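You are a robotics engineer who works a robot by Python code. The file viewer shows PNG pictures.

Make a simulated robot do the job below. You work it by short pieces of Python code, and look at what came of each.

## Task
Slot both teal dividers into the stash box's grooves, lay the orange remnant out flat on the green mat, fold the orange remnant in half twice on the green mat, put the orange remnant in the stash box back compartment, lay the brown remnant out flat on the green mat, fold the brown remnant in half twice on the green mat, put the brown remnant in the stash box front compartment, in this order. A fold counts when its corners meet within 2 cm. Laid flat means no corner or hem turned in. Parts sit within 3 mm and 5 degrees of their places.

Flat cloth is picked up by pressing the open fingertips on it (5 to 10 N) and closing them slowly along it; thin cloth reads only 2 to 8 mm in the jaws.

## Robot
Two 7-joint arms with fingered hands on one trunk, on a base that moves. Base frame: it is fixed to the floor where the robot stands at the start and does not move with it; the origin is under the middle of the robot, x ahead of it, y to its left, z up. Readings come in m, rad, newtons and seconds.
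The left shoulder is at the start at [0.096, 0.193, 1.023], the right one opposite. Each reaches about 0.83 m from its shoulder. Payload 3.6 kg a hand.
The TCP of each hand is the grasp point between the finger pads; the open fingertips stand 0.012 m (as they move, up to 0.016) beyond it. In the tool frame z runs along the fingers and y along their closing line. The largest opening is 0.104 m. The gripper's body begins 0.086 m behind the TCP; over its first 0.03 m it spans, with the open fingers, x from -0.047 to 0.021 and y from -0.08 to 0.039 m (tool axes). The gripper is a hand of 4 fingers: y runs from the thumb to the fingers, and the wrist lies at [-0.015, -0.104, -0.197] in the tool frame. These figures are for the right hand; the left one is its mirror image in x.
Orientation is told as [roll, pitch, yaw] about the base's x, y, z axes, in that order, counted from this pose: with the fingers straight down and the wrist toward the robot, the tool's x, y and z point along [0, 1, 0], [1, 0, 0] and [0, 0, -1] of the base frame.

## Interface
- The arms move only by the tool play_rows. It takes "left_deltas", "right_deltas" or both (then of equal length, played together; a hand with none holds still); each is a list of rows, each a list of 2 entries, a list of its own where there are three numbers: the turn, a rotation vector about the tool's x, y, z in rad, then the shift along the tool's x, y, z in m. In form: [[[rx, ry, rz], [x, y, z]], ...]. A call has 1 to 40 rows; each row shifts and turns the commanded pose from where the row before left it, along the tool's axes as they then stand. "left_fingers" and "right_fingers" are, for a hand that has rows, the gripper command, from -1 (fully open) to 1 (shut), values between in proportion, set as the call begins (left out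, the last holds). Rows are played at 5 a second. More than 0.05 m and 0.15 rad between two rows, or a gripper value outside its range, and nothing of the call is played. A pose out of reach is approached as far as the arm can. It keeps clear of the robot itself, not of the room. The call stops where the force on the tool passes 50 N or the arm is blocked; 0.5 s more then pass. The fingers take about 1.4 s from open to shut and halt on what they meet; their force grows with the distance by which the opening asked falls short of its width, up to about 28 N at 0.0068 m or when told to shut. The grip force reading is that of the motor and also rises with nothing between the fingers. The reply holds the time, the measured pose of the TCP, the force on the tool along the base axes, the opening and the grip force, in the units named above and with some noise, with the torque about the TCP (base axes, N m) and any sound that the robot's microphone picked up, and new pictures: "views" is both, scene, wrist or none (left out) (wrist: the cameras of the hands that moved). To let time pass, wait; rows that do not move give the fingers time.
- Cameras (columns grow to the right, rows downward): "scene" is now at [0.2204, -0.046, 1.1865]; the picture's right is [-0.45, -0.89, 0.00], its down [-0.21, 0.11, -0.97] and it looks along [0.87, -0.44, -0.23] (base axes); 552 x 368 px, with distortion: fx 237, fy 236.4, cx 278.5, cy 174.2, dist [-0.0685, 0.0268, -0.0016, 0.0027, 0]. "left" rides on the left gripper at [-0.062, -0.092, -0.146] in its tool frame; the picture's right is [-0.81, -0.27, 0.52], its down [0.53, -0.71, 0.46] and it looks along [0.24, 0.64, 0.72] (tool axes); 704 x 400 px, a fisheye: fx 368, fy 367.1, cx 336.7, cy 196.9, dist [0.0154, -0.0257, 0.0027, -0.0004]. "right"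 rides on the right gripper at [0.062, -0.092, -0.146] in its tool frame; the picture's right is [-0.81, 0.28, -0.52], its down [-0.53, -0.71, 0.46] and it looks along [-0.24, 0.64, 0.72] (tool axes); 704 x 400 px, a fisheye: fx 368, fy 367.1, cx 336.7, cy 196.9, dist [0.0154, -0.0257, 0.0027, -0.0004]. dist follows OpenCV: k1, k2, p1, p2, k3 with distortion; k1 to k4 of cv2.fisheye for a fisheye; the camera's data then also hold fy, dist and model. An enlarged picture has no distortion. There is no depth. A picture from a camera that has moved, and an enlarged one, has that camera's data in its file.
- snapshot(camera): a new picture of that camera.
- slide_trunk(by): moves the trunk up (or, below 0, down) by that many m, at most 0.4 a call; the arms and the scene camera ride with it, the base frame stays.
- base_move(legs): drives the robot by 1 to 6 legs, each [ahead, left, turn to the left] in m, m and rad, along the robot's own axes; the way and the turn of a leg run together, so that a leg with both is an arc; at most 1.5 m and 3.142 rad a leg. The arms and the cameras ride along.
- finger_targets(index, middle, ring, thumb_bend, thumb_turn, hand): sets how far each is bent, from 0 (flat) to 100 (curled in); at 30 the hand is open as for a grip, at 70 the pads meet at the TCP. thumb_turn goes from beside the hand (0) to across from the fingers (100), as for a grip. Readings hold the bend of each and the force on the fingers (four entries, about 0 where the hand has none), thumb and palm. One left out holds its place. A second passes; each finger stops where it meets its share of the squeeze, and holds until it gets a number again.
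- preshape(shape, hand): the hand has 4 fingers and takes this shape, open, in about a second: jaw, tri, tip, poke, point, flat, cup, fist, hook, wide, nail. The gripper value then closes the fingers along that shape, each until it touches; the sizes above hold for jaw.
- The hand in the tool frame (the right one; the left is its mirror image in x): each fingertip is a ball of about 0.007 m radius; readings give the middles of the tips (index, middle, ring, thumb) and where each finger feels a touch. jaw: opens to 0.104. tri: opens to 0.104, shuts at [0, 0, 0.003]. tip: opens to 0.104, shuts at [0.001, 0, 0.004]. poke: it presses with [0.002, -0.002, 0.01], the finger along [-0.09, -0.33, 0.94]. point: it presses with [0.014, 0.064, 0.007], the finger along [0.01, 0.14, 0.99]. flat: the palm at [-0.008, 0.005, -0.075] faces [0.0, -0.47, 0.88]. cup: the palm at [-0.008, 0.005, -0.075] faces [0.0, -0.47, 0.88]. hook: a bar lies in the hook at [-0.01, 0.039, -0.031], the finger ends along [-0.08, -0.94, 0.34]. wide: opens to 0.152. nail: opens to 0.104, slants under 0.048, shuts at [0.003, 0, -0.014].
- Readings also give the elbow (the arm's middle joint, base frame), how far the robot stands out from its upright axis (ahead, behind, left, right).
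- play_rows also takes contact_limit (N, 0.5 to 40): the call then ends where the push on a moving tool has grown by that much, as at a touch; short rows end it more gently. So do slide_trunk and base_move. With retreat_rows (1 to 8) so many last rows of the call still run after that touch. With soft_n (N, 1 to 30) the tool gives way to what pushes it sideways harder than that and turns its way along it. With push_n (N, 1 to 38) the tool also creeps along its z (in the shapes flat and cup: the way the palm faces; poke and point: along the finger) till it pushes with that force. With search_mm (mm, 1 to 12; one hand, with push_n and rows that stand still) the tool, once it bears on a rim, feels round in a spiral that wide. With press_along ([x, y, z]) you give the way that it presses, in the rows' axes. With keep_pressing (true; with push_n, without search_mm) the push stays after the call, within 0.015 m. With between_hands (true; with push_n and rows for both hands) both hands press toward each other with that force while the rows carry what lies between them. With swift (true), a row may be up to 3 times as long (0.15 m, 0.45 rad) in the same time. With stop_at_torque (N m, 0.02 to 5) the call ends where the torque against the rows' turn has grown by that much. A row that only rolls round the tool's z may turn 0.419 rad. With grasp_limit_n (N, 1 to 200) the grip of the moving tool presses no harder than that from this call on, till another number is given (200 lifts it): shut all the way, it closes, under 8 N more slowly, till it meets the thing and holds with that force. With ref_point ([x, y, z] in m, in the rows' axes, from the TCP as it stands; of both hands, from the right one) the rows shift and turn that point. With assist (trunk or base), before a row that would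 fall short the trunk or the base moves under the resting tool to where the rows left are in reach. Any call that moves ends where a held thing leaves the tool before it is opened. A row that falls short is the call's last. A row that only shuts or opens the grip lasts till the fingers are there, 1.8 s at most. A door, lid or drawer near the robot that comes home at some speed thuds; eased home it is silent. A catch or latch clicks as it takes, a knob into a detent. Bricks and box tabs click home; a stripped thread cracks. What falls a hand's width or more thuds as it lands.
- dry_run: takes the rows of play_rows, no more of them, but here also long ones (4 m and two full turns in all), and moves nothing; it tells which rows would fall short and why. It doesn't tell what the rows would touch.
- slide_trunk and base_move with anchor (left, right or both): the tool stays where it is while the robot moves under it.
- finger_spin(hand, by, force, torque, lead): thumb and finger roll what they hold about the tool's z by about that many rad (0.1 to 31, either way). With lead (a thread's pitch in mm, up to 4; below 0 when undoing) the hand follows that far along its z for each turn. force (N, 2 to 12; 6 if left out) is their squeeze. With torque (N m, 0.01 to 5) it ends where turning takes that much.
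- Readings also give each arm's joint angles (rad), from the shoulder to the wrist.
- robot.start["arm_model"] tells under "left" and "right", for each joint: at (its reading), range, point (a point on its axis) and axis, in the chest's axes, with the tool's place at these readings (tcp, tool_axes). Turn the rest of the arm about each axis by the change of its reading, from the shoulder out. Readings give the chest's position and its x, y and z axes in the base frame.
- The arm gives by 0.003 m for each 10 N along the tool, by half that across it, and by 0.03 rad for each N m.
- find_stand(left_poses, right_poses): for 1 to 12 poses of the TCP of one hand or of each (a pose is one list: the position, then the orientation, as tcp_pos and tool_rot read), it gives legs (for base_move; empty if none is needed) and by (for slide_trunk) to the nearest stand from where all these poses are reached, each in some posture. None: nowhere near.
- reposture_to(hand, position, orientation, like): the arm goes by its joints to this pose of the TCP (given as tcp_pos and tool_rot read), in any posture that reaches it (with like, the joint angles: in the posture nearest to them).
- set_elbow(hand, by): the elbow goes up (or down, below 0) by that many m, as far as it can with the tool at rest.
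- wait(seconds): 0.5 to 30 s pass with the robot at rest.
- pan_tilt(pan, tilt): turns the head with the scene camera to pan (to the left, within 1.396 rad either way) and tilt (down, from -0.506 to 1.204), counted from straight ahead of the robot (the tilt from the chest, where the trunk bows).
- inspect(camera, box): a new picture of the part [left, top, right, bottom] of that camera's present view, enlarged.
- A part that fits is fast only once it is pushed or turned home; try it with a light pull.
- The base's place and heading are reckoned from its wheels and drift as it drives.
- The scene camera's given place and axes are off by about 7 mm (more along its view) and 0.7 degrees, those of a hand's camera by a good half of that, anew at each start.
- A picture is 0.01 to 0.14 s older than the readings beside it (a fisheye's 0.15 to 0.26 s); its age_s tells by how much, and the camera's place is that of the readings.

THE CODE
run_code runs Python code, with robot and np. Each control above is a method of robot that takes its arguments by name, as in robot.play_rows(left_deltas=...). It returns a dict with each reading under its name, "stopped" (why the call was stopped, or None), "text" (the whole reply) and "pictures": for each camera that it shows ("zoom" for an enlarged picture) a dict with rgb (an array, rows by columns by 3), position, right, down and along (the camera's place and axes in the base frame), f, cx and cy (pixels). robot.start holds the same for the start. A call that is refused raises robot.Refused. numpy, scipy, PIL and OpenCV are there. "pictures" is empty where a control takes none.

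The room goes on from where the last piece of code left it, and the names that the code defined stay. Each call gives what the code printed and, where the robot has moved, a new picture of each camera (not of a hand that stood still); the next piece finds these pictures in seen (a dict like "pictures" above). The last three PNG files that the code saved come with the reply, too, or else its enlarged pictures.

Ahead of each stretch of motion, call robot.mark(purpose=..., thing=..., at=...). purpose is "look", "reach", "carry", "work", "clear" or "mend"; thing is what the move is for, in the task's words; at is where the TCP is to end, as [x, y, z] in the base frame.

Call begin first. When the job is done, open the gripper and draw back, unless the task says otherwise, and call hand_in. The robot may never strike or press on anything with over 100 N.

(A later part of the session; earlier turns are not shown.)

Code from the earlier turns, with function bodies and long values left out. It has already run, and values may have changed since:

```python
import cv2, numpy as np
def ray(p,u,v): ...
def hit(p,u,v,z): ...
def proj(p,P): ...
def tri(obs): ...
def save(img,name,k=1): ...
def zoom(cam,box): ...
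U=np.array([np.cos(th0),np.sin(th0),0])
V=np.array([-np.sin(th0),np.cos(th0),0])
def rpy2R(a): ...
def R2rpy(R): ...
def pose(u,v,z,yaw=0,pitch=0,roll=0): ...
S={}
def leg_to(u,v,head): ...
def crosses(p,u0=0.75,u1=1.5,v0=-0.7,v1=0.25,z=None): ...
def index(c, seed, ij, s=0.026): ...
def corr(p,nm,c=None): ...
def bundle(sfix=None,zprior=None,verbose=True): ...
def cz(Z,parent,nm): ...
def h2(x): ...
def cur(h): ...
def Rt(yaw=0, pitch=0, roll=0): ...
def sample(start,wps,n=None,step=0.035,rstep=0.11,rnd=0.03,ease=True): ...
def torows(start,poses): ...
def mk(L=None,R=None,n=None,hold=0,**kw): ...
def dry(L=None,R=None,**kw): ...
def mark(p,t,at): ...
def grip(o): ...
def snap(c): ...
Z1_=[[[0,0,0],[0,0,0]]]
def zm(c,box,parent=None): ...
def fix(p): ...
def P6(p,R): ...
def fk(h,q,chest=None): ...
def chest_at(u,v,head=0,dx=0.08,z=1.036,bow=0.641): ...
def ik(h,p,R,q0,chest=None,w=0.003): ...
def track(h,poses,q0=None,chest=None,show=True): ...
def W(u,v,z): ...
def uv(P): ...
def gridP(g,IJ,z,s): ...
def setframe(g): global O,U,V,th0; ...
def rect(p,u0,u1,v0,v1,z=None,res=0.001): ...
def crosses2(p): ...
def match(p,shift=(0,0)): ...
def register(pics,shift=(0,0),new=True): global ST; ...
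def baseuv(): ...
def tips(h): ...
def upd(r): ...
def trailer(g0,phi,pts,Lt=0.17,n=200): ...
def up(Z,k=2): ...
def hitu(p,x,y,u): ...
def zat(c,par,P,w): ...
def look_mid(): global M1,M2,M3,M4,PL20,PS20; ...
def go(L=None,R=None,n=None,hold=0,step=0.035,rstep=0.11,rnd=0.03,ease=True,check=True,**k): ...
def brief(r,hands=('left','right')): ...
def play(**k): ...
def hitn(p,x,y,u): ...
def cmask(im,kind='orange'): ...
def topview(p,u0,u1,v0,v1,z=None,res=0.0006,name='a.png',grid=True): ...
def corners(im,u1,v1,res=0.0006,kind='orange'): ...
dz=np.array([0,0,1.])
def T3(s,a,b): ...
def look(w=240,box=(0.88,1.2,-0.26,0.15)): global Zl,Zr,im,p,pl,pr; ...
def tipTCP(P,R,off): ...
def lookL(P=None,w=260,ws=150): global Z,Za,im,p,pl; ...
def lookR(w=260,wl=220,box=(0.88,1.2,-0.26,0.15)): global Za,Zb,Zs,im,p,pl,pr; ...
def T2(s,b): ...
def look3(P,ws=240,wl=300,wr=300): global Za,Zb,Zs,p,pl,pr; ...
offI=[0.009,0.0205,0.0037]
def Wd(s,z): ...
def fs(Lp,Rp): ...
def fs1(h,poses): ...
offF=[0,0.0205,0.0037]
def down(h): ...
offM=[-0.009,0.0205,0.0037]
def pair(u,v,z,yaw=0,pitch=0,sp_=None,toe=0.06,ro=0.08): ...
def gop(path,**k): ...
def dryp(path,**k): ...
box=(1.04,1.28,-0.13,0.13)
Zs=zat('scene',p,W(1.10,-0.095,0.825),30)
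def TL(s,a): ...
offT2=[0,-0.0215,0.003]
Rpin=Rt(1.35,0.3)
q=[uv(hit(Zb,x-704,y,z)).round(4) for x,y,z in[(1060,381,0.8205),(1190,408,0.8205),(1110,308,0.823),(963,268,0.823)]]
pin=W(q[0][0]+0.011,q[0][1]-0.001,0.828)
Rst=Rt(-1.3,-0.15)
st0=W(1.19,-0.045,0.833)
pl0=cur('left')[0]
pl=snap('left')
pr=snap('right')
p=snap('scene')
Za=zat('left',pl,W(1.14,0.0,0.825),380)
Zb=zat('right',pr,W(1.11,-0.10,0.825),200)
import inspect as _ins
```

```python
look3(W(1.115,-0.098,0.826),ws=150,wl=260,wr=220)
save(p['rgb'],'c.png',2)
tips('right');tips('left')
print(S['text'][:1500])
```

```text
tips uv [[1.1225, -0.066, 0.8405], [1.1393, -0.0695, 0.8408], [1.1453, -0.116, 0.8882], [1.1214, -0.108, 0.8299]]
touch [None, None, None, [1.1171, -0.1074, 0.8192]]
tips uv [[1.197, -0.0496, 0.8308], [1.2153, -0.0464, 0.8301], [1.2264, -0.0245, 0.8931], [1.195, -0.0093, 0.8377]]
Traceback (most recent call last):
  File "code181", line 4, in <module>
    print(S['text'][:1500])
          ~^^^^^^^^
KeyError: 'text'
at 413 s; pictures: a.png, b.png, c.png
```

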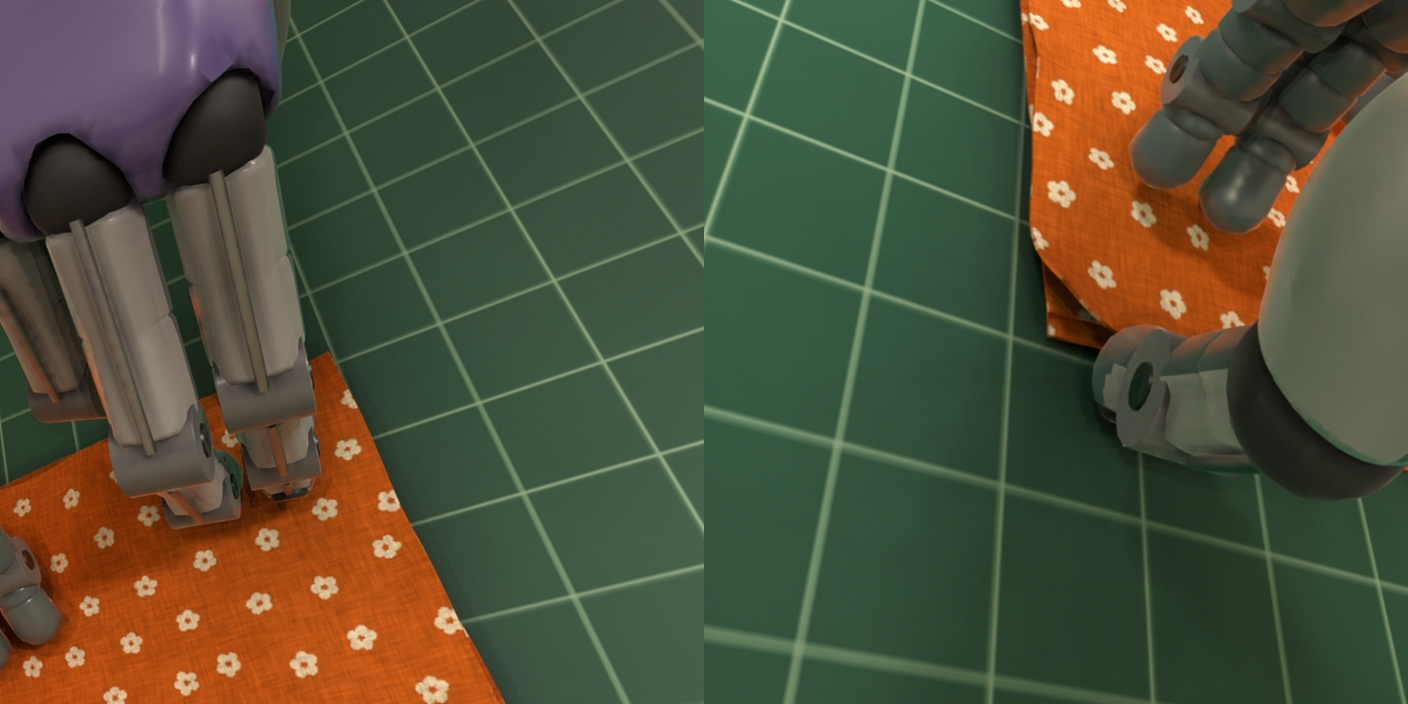

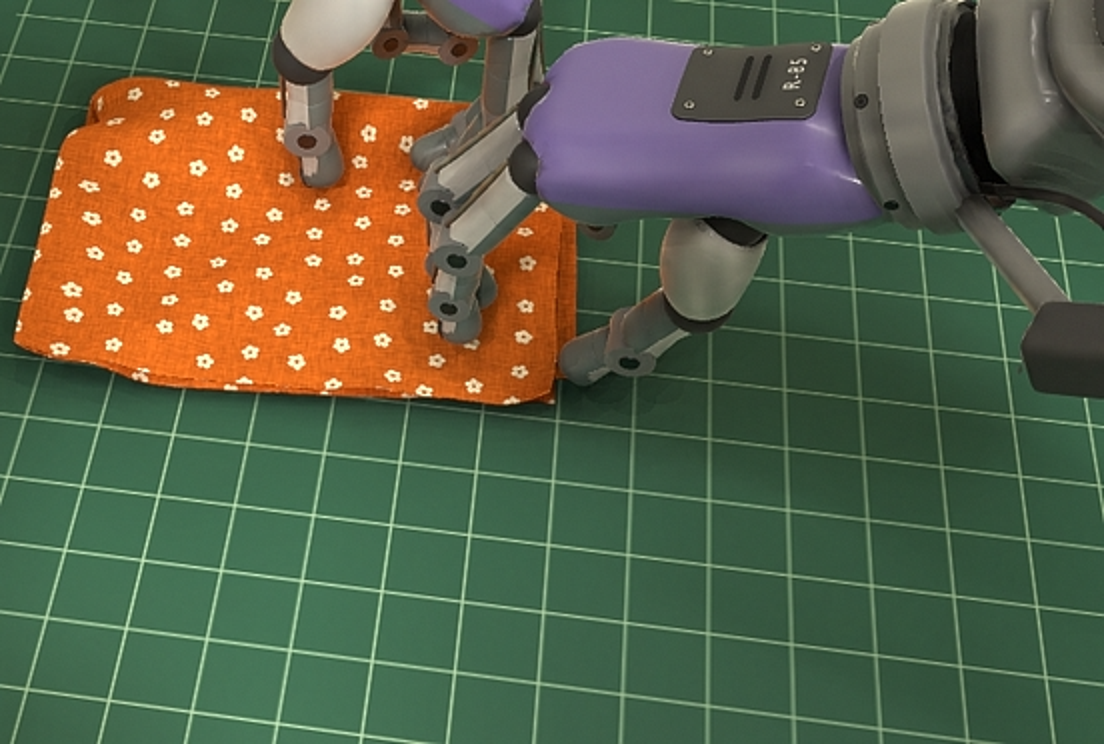

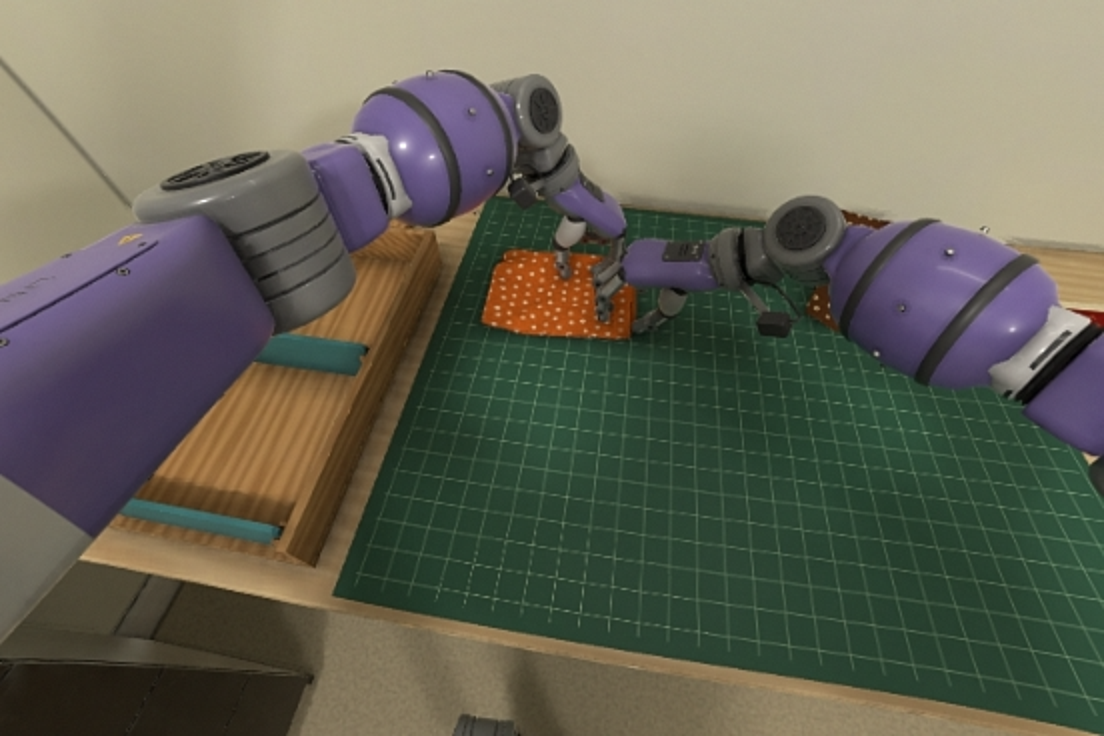

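```python
look3(W(1.112,-0.1,0.826),ws=70,wl=200,wr=110)
print(S.keys())
```

```text
dict_keys(['stopped', 't', 'left_tcp_pos', 'left_tool_rot', 'left_force', 'left_moment', 'left_opening', 'left_gripper_force', 'left_shape', 'left_bend', 'left_finger forces', 'left_fingertips', 'left_joint angles', 'left_elbow', 'right_tcp_pos', 'right_tool_rot', 'right_force', 'right_moment', 'right_opening', 'right_gripper_force', 'right_shape', 'right_bend', 'right_finger forces', 'right_fingertips', 'right_joint angles', 'right_elbow', 'trunk travel left (down, up)', 'robot x, y, heading', 'stands out', 'chest position', 'chest axes', 'head pan, tilt', "left joints allow a turn about the tool's z of", 'left_mean force', 'right_mean force', 'heard', 'stopped in row 16 (left hand)', 'stopped in row 5 (left hand)', 'stopped in row 8 (left hand)', 'stopped in row 4 (left hand)', 'stopped in row 14 (left hand)', 'stopped in row 7 (left hand)', 'stopped in row 10 (left hand)', 'stopped in row 11 (left hand)', 'right hand out of reach, approached as far as the arm can', "right joints allow a turn about the tool's z of", 'stopped in row 4 (right hand)', 'stopped in row 3 (left hand)', 'stopped in row 3 (right hand)', 'right_still pressing with', 'right_touch'])
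at 413 s; pictures: a.png, b.png
```

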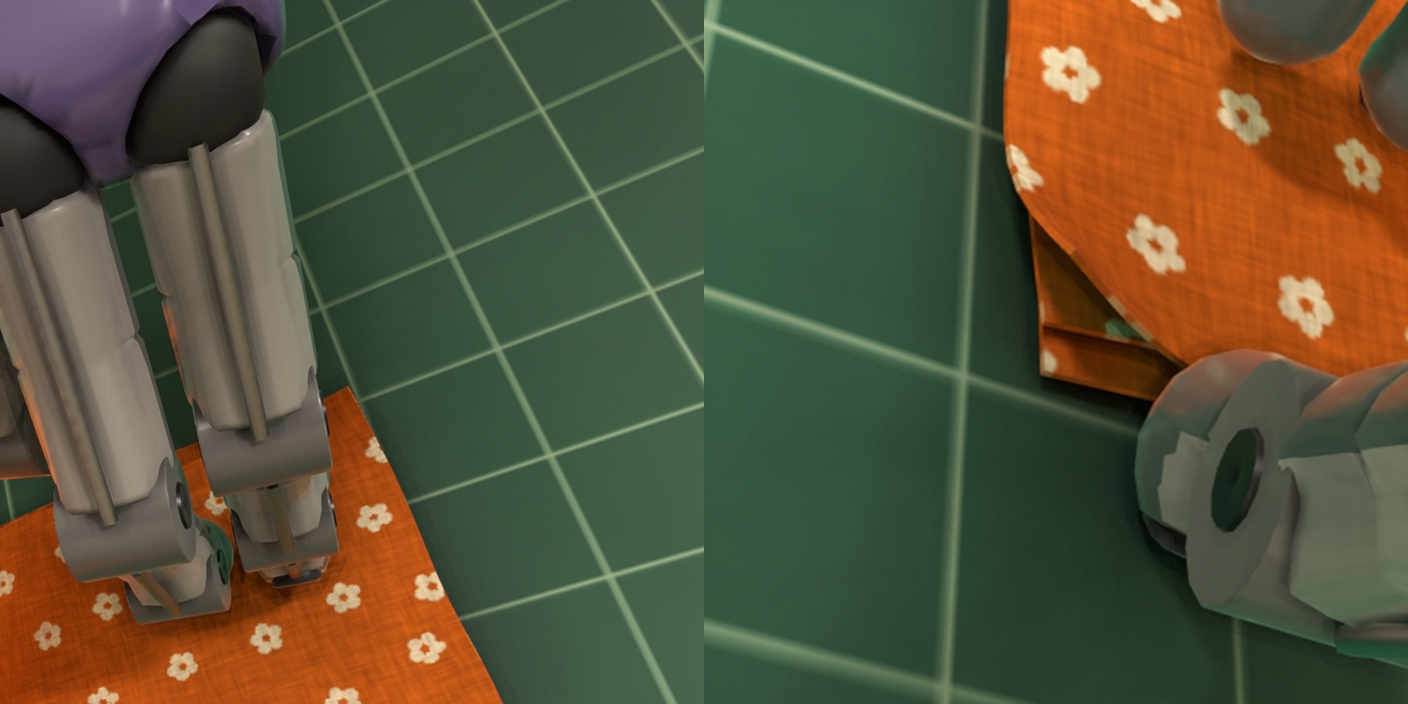

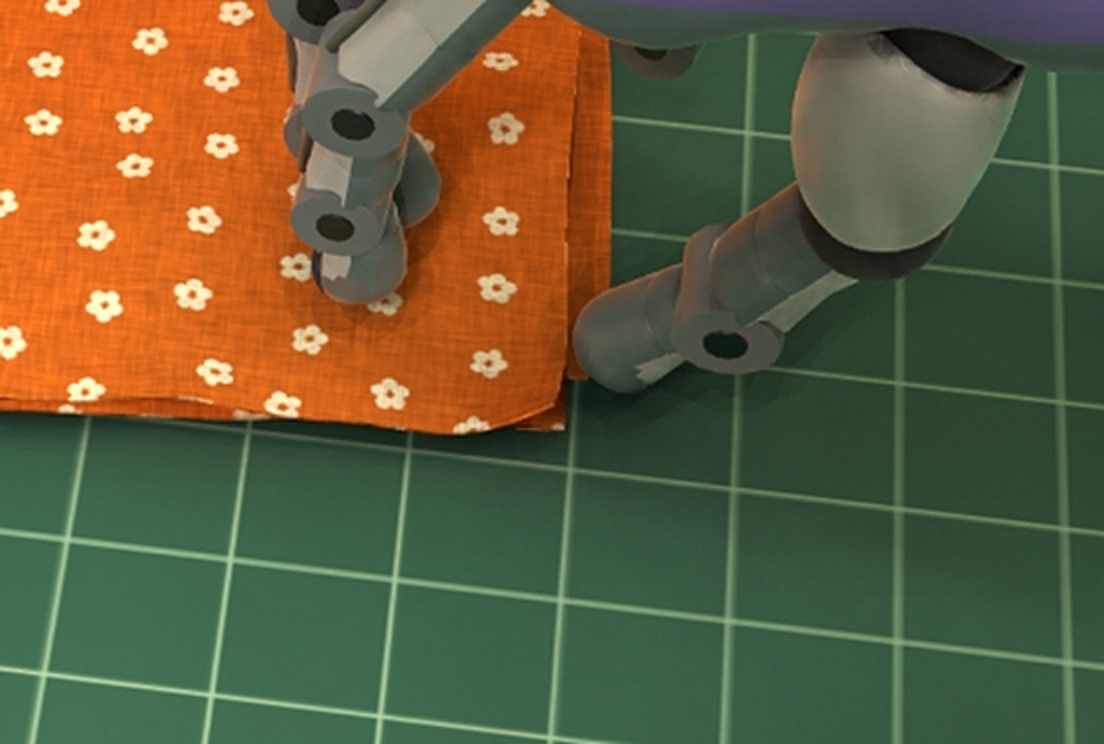

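```python
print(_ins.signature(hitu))
for nm,b in dict(a=(1043-704,325),b=(1041-704,376),c=(1075-704,250)).items():
    print(nm,[hitu(Zb,*b,z).round(4) for z in (0.822,0.826,0.832)])
for nm,s_ in dict(a=(565,428),b=(585,378),c=(555,403)).items():
    print(nm,[hitu(Zs,h2(s_[0]),h2(s_[1]),z).round(4) for z in (0.822,0.826,0.832)])
print(T2((565,428),(1041-704,376)),T2((565,428),(1043-704,325)),T2((555,403),(1075-704,250)))
print(TL((555,403),(348,387)))
```

```text
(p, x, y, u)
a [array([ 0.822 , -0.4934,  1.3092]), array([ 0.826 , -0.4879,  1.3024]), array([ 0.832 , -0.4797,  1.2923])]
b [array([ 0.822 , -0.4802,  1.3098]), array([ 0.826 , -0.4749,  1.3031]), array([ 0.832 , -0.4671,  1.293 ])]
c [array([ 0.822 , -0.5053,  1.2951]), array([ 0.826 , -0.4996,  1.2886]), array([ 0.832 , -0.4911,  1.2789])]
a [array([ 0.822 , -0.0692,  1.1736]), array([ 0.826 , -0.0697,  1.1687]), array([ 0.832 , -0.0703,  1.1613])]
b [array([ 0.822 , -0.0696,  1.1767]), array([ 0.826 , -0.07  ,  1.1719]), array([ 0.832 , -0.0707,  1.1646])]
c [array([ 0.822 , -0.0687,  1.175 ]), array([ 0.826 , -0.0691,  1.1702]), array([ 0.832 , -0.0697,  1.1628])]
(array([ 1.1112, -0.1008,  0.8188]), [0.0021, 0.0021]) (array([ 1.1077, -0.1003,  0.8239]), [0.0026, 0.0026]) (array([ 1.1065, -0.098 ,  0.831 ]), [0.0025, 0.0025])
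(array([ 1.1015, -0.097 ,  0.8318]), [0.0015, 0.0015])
at 413 s; pictures: none, as the robot has not moved
```

```python
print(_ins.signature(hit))
for nm,b in dict(a=(1043-704,325),b=(1041-704,376),c=(1075-704,250)).items():
    print(nm,[uv(hit(Zb,*b,z)).round(4) for z in (0.822,0.826,0.832)])
for nm,s_ in dict(a=(565,428),b=(585,378),c=(555,403),edgeL4=(610,250),edgeL1=(570,250)).items():
    print(nm,[uv(hit(Zs,h2(s_[0]),h2(s_[1]),z)).round(4) for z in (0.822,0.826,0.832)])
```

```text
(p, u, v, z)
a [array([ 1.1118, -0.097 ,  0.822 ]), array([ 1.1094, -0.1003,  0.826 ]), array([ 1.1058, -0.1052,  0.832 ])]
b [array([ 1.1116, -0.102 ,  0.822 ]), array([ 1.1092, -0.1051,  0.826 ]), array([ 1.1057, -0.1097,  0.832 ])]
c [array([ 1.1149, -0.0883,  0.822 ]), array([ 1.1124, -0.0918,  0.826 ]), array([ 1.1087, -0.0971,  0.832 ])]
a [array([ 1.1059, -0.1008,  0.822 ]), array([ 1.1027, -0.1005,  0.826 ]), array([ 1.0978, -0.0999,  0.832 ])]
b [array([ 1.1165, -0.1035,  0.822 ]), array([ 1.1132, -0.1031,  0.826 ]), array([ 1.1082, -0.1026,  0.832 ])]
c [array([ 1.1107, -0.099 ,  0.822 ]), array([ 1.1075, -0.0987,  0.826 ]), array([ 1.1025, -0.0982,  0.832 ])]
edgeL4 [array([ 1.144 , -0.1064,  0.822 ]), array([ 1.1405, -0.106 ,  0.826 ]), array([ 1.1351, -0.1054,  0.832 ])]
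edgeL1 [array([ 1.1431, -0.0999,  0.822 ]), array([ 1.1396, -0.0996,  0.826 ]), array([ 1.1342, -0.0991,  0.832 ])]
at 413 s; pictures: none, as the robot has not moved
```

```python
pR,RRr=cur('right');pL,RLl=cur('left')
t=pR+0.006*U+0.0035*V
mark('work','orange remnant',t)
go(R=[(pR+dz*0.005+0.002*U,Rpin),(t+dz*0.005,Rpin),(t+dz*0.002,Rpin)],n=4,rnd=0.002)
r=play(right_deltas=Z1_*4,push_n=7,press_along=down('right'),keep_pressing=True)
tips('right')
look3(W(1.112,-0.1,0.826),ws=70,wl=200,wr=110)
```

```text
t 414.1 stopped None
right [ 1.1305 -0.0856  0.8398] F [-1.5, -0.1, 5.1] open 0.0246 gf 0.0 ff [0.0, 0.1, 0.0, 0.1, 4.8, 0.1] elb [ 0.88 -0.4   1.05] q [ 1.56  0.53 -1.35  1.25  1.99 -0.77 -1.08]
t 415.4 stopped None
right [ 1.1326 -0.0854  0.8378] F [-2.3, -2.2, 9.1] open 0.0259 gf 0.0 ff [0.1, 0.0, 0.0, 0.0, 8.9, 0.1] elb [ 0.88 -0.4   1.05] q [ 1.56  0.53 -1.34  1.24  1.99 -0.77 -1.08]
tips uv [[1.1291, -0.0634, 0.8403], [1.1459, -0.0667, 0.8404], [1.1527, -0.1131, 0.888], [1.1287, -0.1042, 0.8291]]
touch [None, None, None, [1.1253, -0.1036, 0.819]]
at 415 s; pictures: scene, right, a.png, b.png
```

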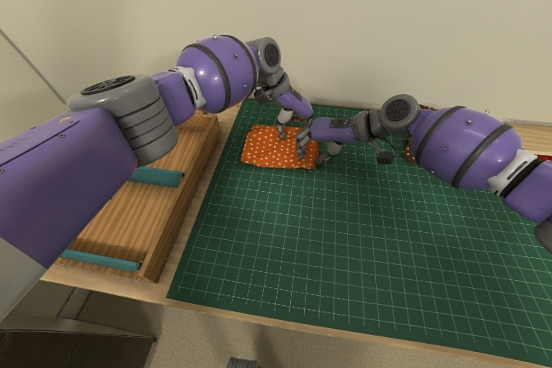

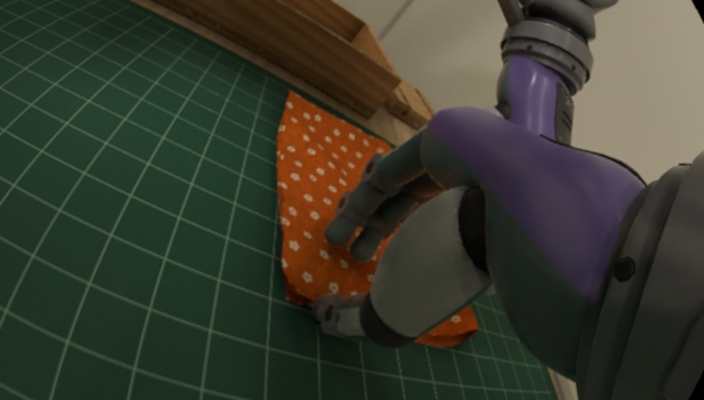

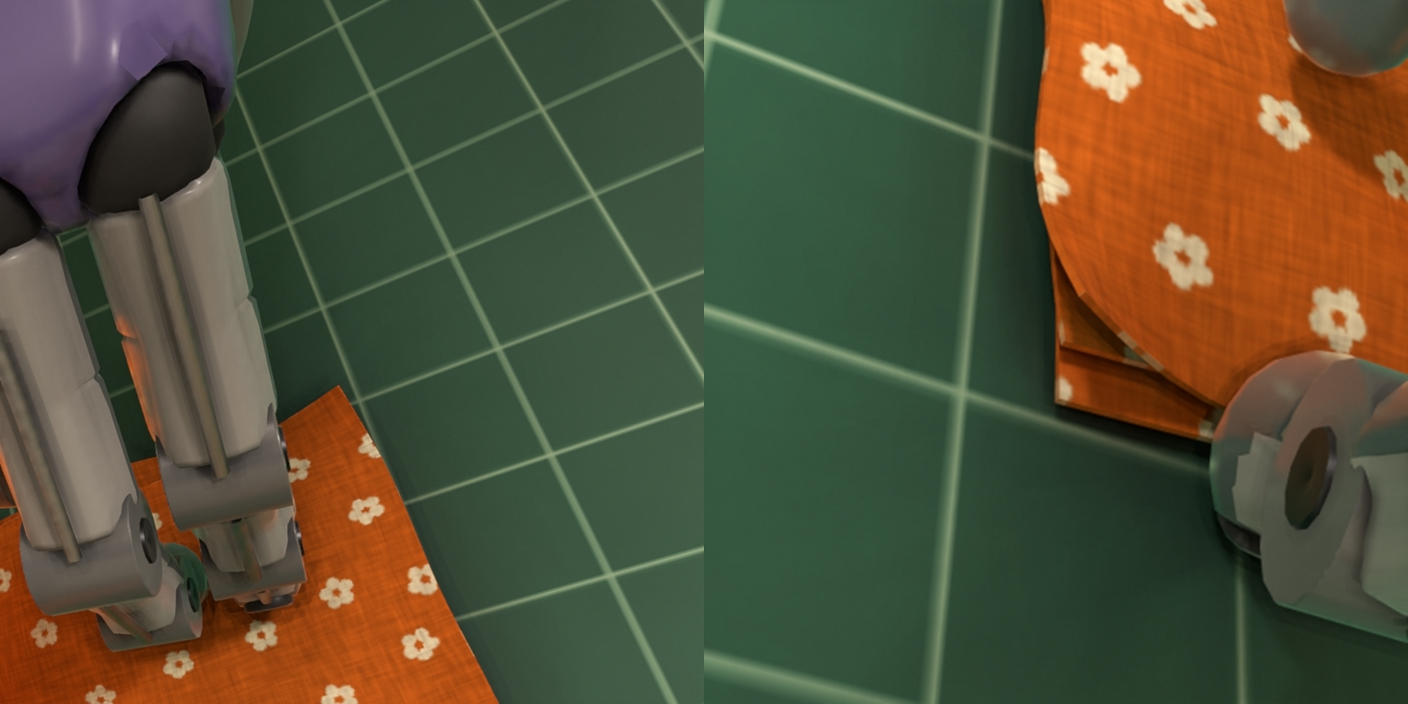

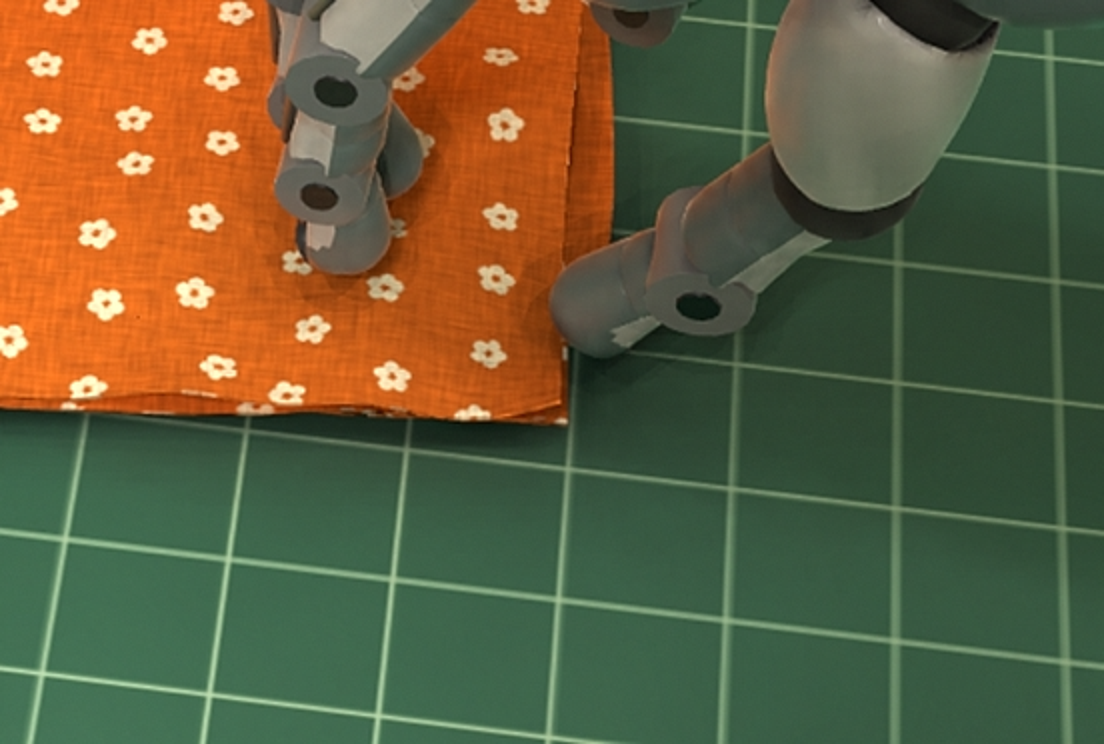

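```python
pR,_=cur('right')
t=pR+dz*0.022+0.012*U
mark('clear','orange remnant',t)
go(R=[(pR+dz*0.016,Rpin),(t,Rpin)],n=4,rnd=0.002)
look3(W(1.115,-0.1,0.826),ws=70,wl=200,wr=110)
```

```text
t 416.7 stopped None
right [ 1.1426 -0.0832  0.8568] F [0.4, -0.7, -0.3] open 0.0258 gf 0.1 ff [0.0, 0.0, 0.1, 0.0, 0.0, 0.0] elb [ 0.89 -0.39  1.06] q [ 1.58  0.52 -1.32  1.23  1.99 -0.79 -1.06]
at 417 s; pictures: scene, right, a.png, b.png
```

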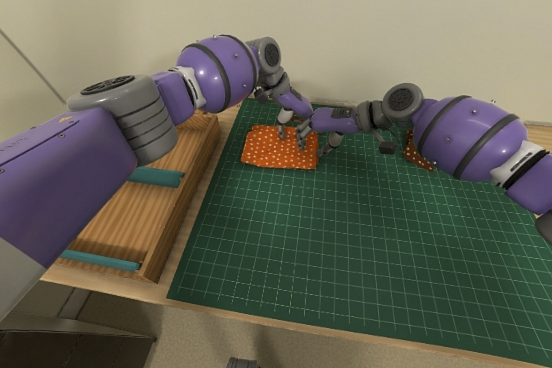

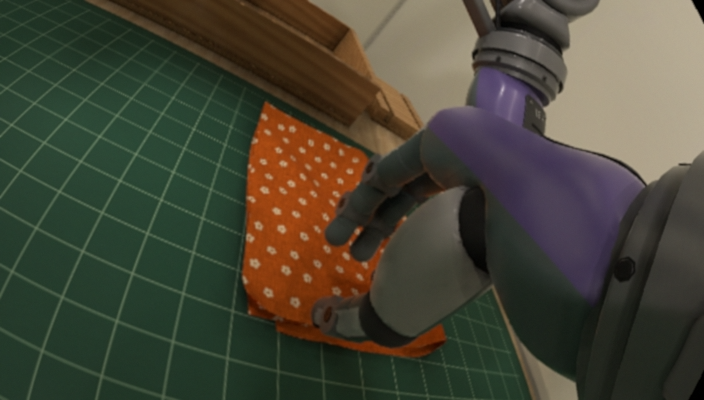

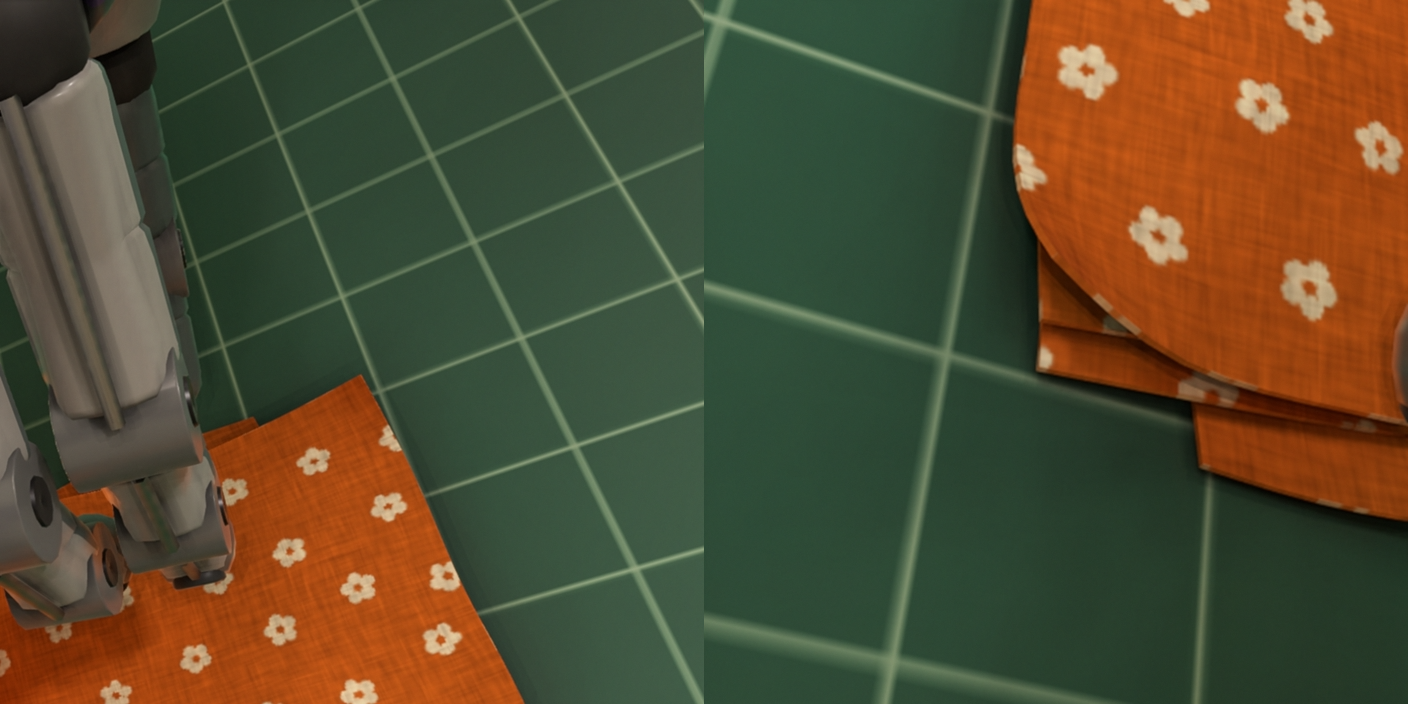

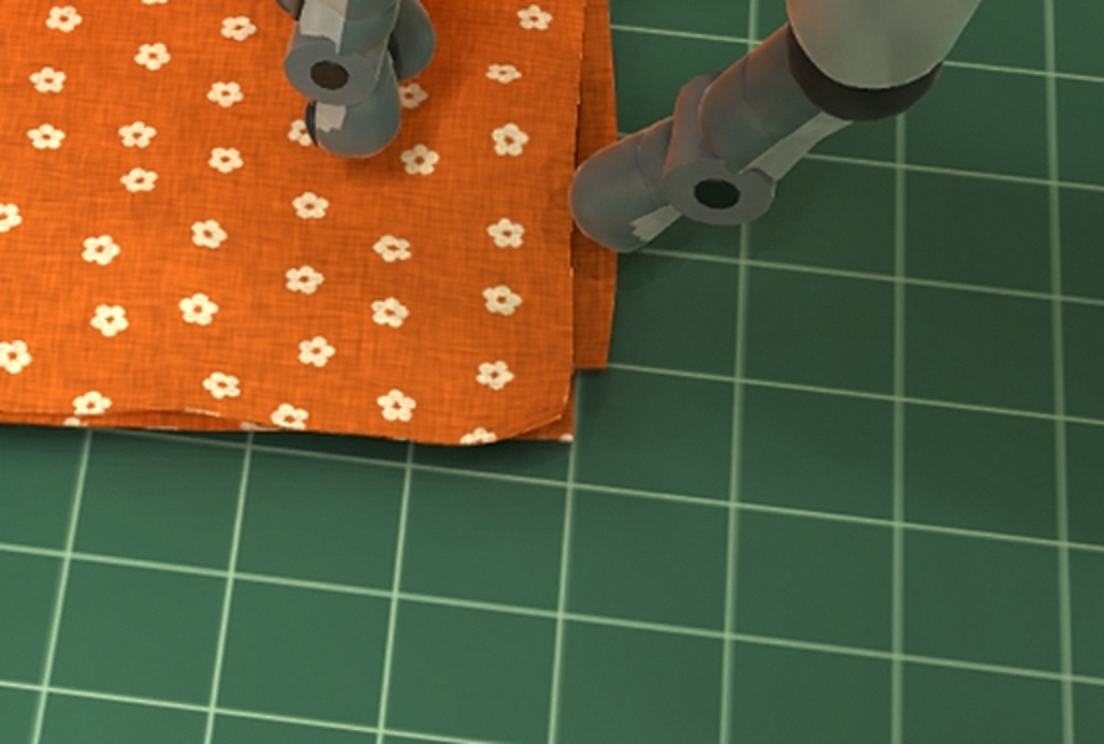

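```python
for nm,s_ in dict(L3=(573,440),L4=(606,369),L1=(562,413),e4=(615,270),e1=(575,270)).items():
    print(nm,[uv(hit(Zs,h2(s_[0]),h2(s_[1]),z)).round(4) for z in (0.822,0.826,0.832)])
print(T2((606,369),(1200-704,467)),T2((573,440),(1038-704,371)))
tips('right')
pR,Rr=cur('right'); th=pR+Rr@np.array(S['right_fingertips'][3])
t=pR+(W(1.134,-0.1062,0.8325)-th)
mark('work','orange remnant',t-dz*0.003)
go(R=[(t+dz*0.010,Rpin),(t,Rpin)],n=4,rnd=0.001,hold=1)
r=play(right_deltas=Z1_*4,push_n=7,press_along=down('right'),keep_pressing=True)
tips('right')
look3(W(1.115,-0.1,0.826),ws=70,wl=200,wr=110)
```

```text
L3 [array([ 1.1068, -0.102 ,  0.822 ]), array([ 1.1036, -0.1016,  0.826 ]), array([ 1.0987, -0.1011,  0.832 ])]
L4 [array([ 1.1221, -0.1066,  0.822 ]), array([ 1.1187, -0.1062,  0.826 ]), array([ 1.1137, -0.1056,  0.832 ])]
L1 [array([ 1.112, -0.1  ,  0.822]), array([ 1.1088, -0.0997,  0.826 ]), array([ 1.1038, -0.0991,  0.832 ])]
e4 [array([ 1.1433, -0.1072,  0.822 ]), array([ 1.1398, -0.1068,  0.826 ]), array([ 1.1344, -0.1062,  0.832 ])]
e1 [array([ 1.1424, -0.1007,  0.822 ]), array([ 1.1388, -0.1004,  0.826 ]), array([ 1.1335, -0.0998,  0.832 ])]
(array([ 1.1289, -0.1064,  0.8174]), [0.0024, 0.0024]) (array([ 1.1127, -0.1017,  0.8178]), [0.0021, 0.0021])
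tips uv [[1.1393, -0.0613, 0.8594], [1.156, -0.0647, 0.8597], [1.1622, -0.1115, 0.9069], [1.1386, -0.1025, 0.8468]]
t 417.9 stopped None
right [ 1.1383 -0.0873  0.842 ] F [-0.4, 0.2, 0.4] open 0.0258 gf 0.0 ff [0.0, 0.0, 0.0, 0.1, 0.0, 0.0] elb [ 0.88 -0.4   1.05] q [ 1.55  0.52 -1.31  1.23  1.99 -0.78 -1.09]
t 418.9 stopped None
right [ 1.1391 -0.088   0.8388] F [-2.4, -1.6, 7.7] open 0.0261 gf 0.1 ff [0.1, 0.1, 0.0, 0.1, 7.9, 0.0] elb [ 0.88 -0.4   1.05] q [ 1.54  0.52 -1.31  1.21  1.99 -0.78 -1.1 ]
tips uv [[1.1358, -0.0661, 0.8414], [1.1526, -0.0695, 0.8416], [1.1587, -0.1162, 0.8889], [1.1346, -0.107, 0.8303]]
touch [None, None, None, [1.1301, -0.1059, 0.8204]]
at 419 s; pictures: scene, right, a.png, b.png
```

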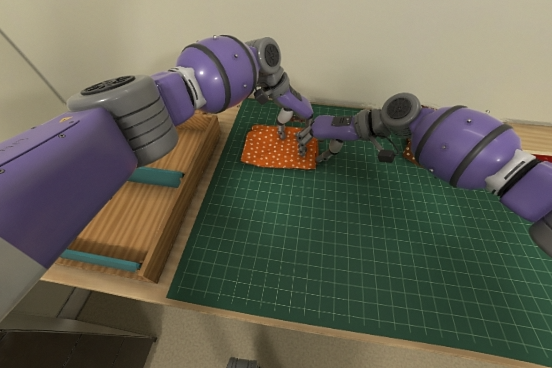

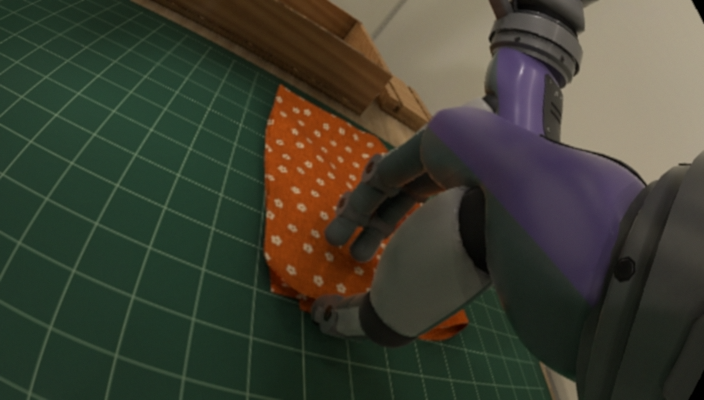

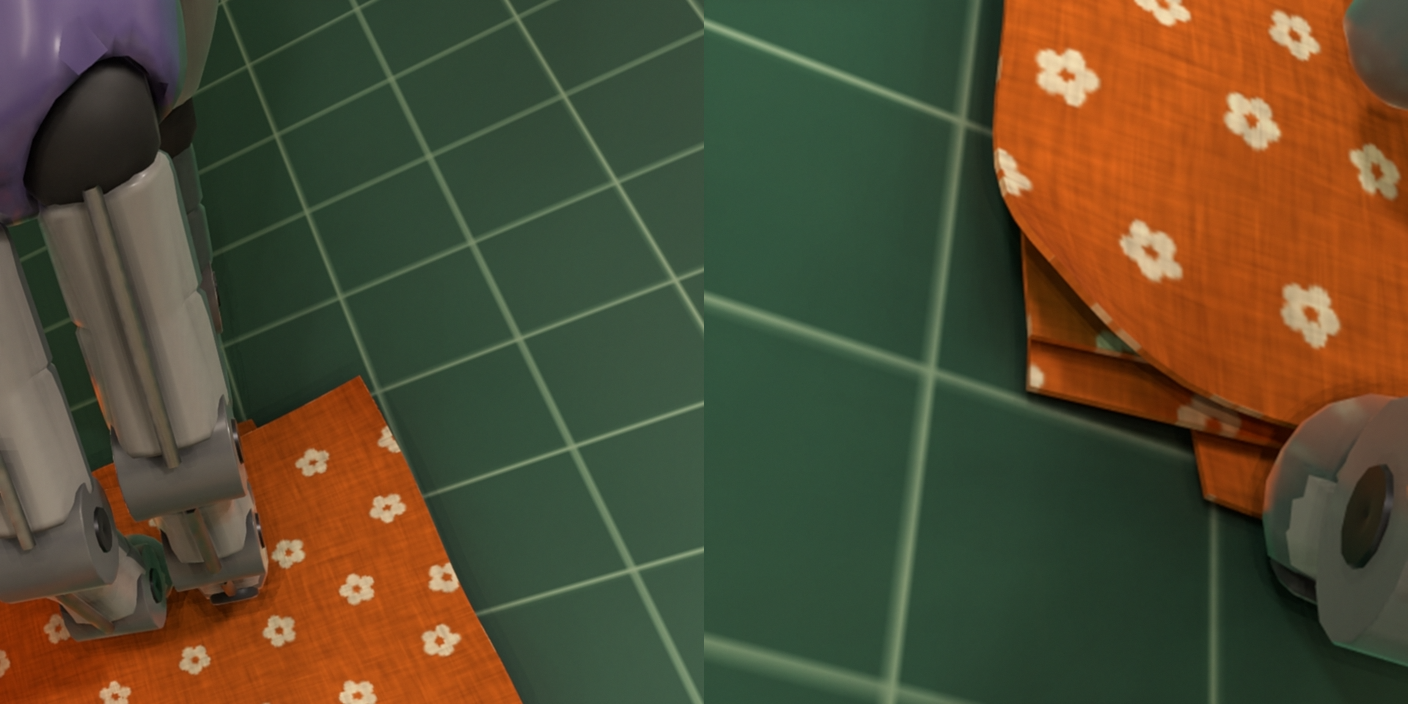

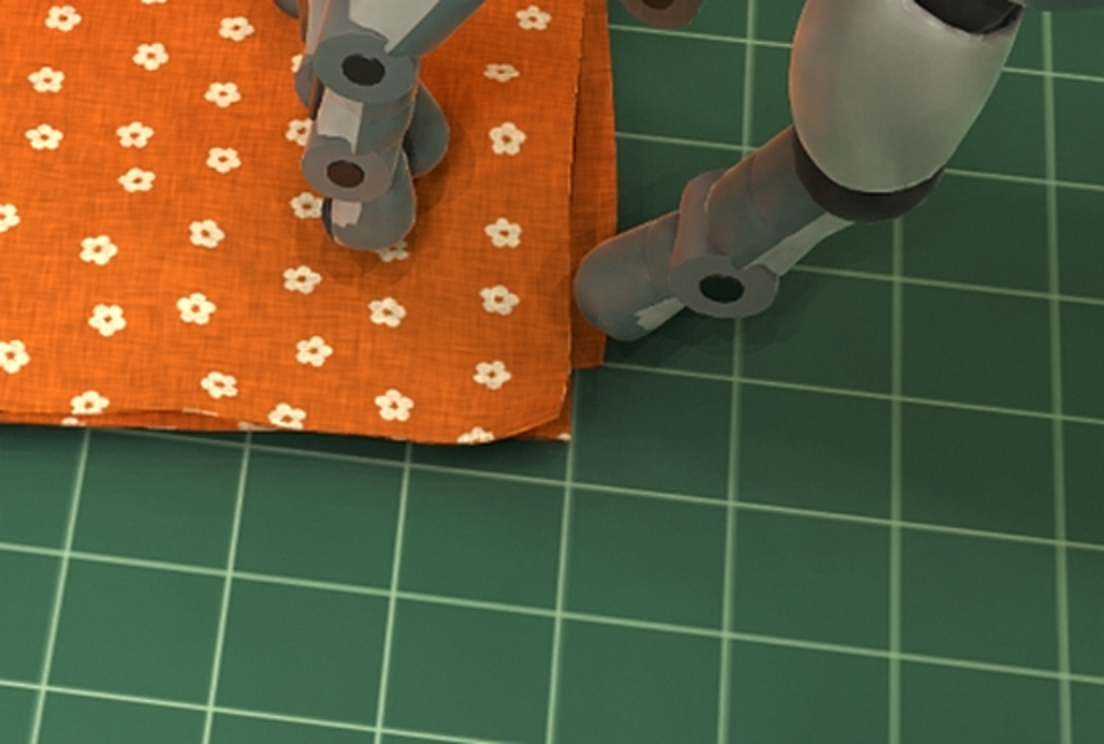

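```python
pL,Rl=cur('left')
t=pL+0.009*U
mark('work','orange remnant',t)
go(L=[(t,Rst)],n=5,push_n=2,press_along=down('left'))
tips('left');tips('right')
look3(W(1.115,-0.1,0.826),ws=70,wl=200,wr=110)
```

```text
t 420.4 stopped None
left [ 1.2087 -0.0292  0.8386] F [-1.0, 0.6, 0.2] open 0.0273 gf 0.0 ff [0.0, 0.0, 0.0, 0.0, 0.0, 0.1] elb [0.93 0.13 1.1 ] q [ 1.76  0.13 -1.34  0.54  1.68 -1.14 -1.02]
tips uv [[1.2074, -0.0503, 0.8312], [1.2222, -0.0457, 0.8309], [1.2341, -0.0243, 0.8944], [1.2028, -0.0091, 0.839]]
tips uv [[1.136, -0.0661, 0.841], [1.1528, -0.0695, 0.8413], [1.159, -0.116, 0.8887], [1.1348, -0.107, 0.83]]
touch [None, None, None, [1.1315, -0.106, 0.8197]]
at 420 s; pictures: scene, left, a.png, b.png
```

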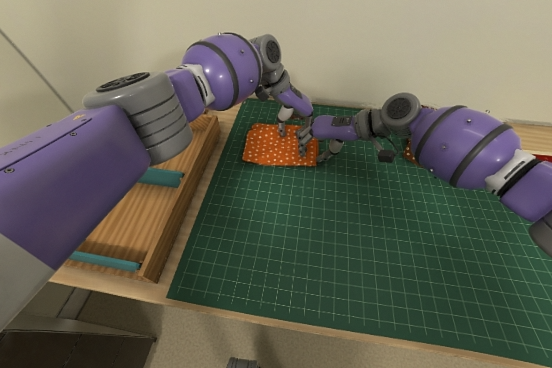

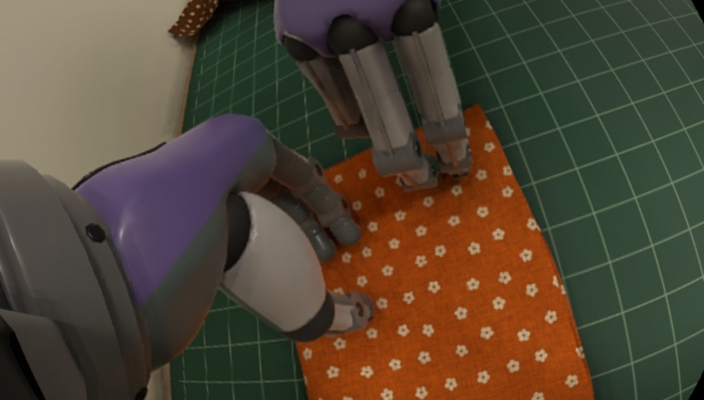

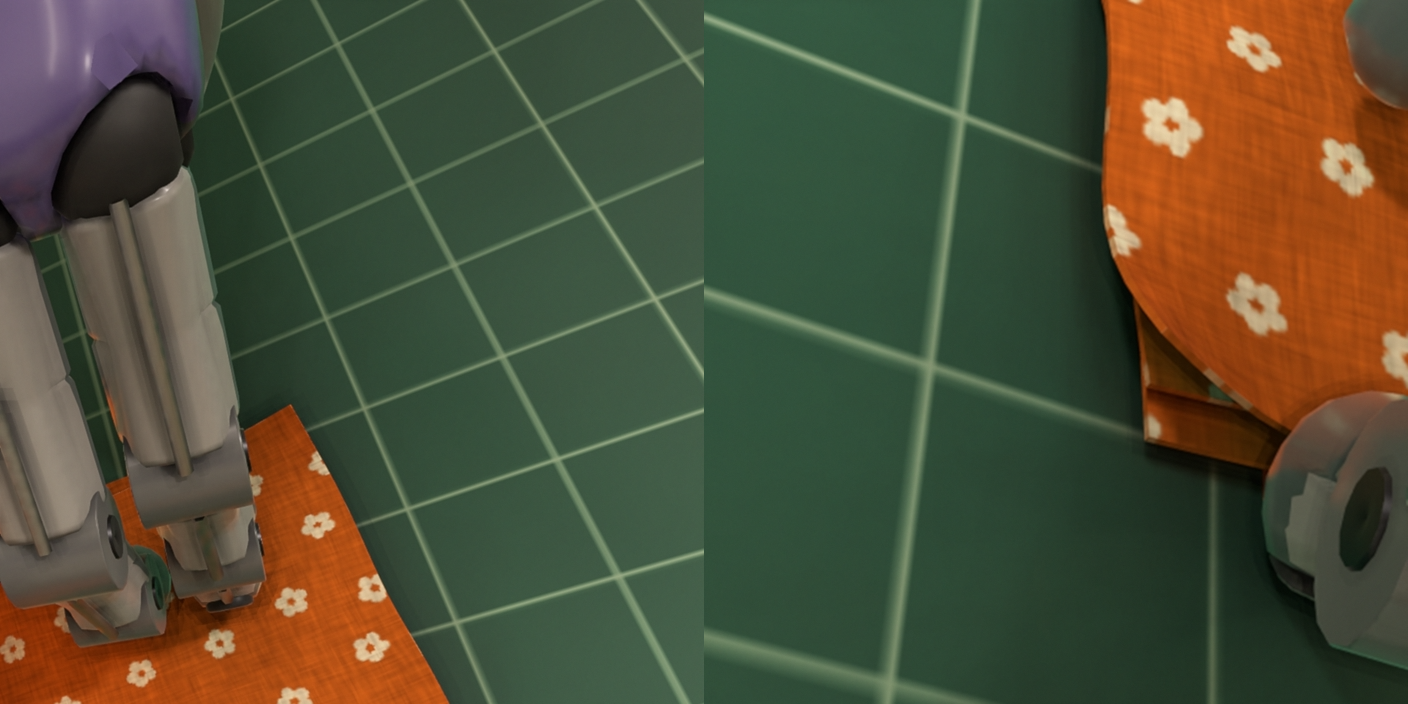

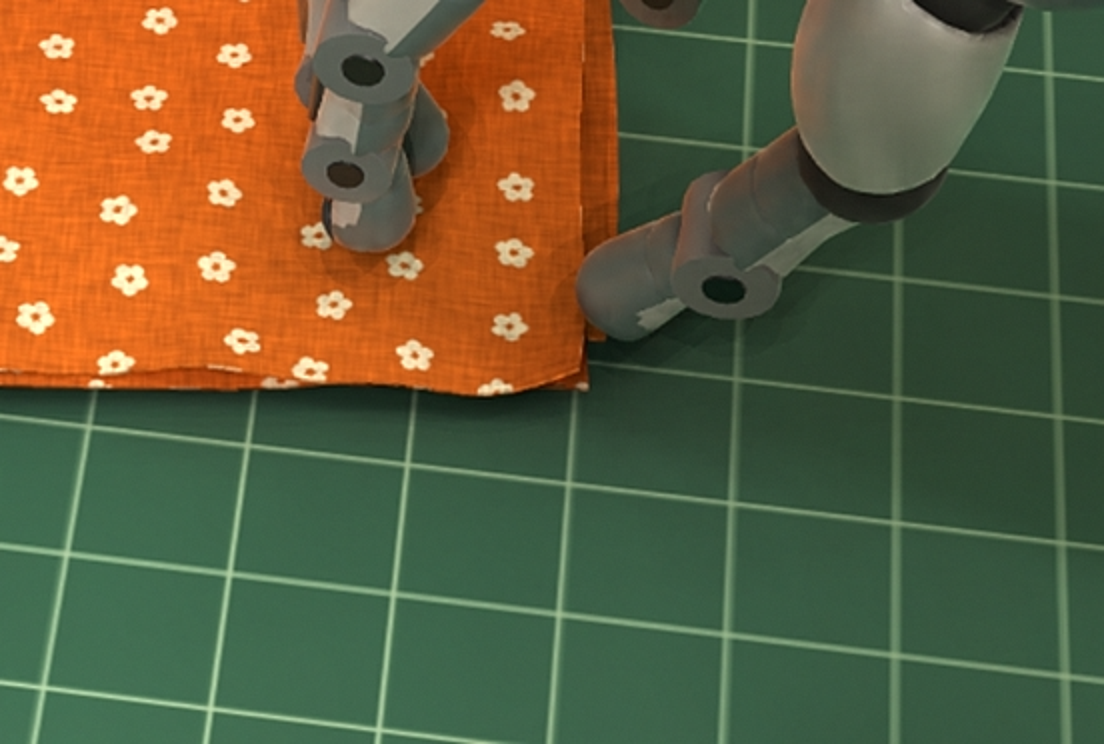

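```python
pL,Rl=cur('left')
t=pL+0.007*U+0.001*V
mark('work','orange remnant',t)
go(L=[(t,Rst)],n=5,push_n=1.5,press_along=down('left'))
tips('left');tips('right')
look3(W(1.125,-0.1,0.826),ws=70,wl=200,wr=110)
```

```text
t 421.9 stopped None
left [ 1.2149 -0.0281  0.8375] F [-0.4, 0.0, 0.9] open 0.028 gf 0.0 ff [0.0, 0.1, 0.0, 0.0, 0.0, 0.0] elb [0.93 0.11 1.1 ] q [ 1.77  0.08 -1.32  0.42  1.7  -1.15 -1.09]
tips uv [[1.211, -0.049, 0.8305], [1.2284, -0.0456, 0.8304], [1.2404, -0.0224, 0.8932], [1.2089, -0.0081, 0.8377]]
tips uv [[1.1357, -0.0658, 0.8414], [1.1524, -0.0693, 0.8417], [1.1584, -0.1159, 0.8891], [1.1344, -0.1067, 0.8304]]
touch [None, None, None, [1.1305, -0.1053, 0.8198]]
at 422 s; pictures: scene, left, a.png, b.png
```

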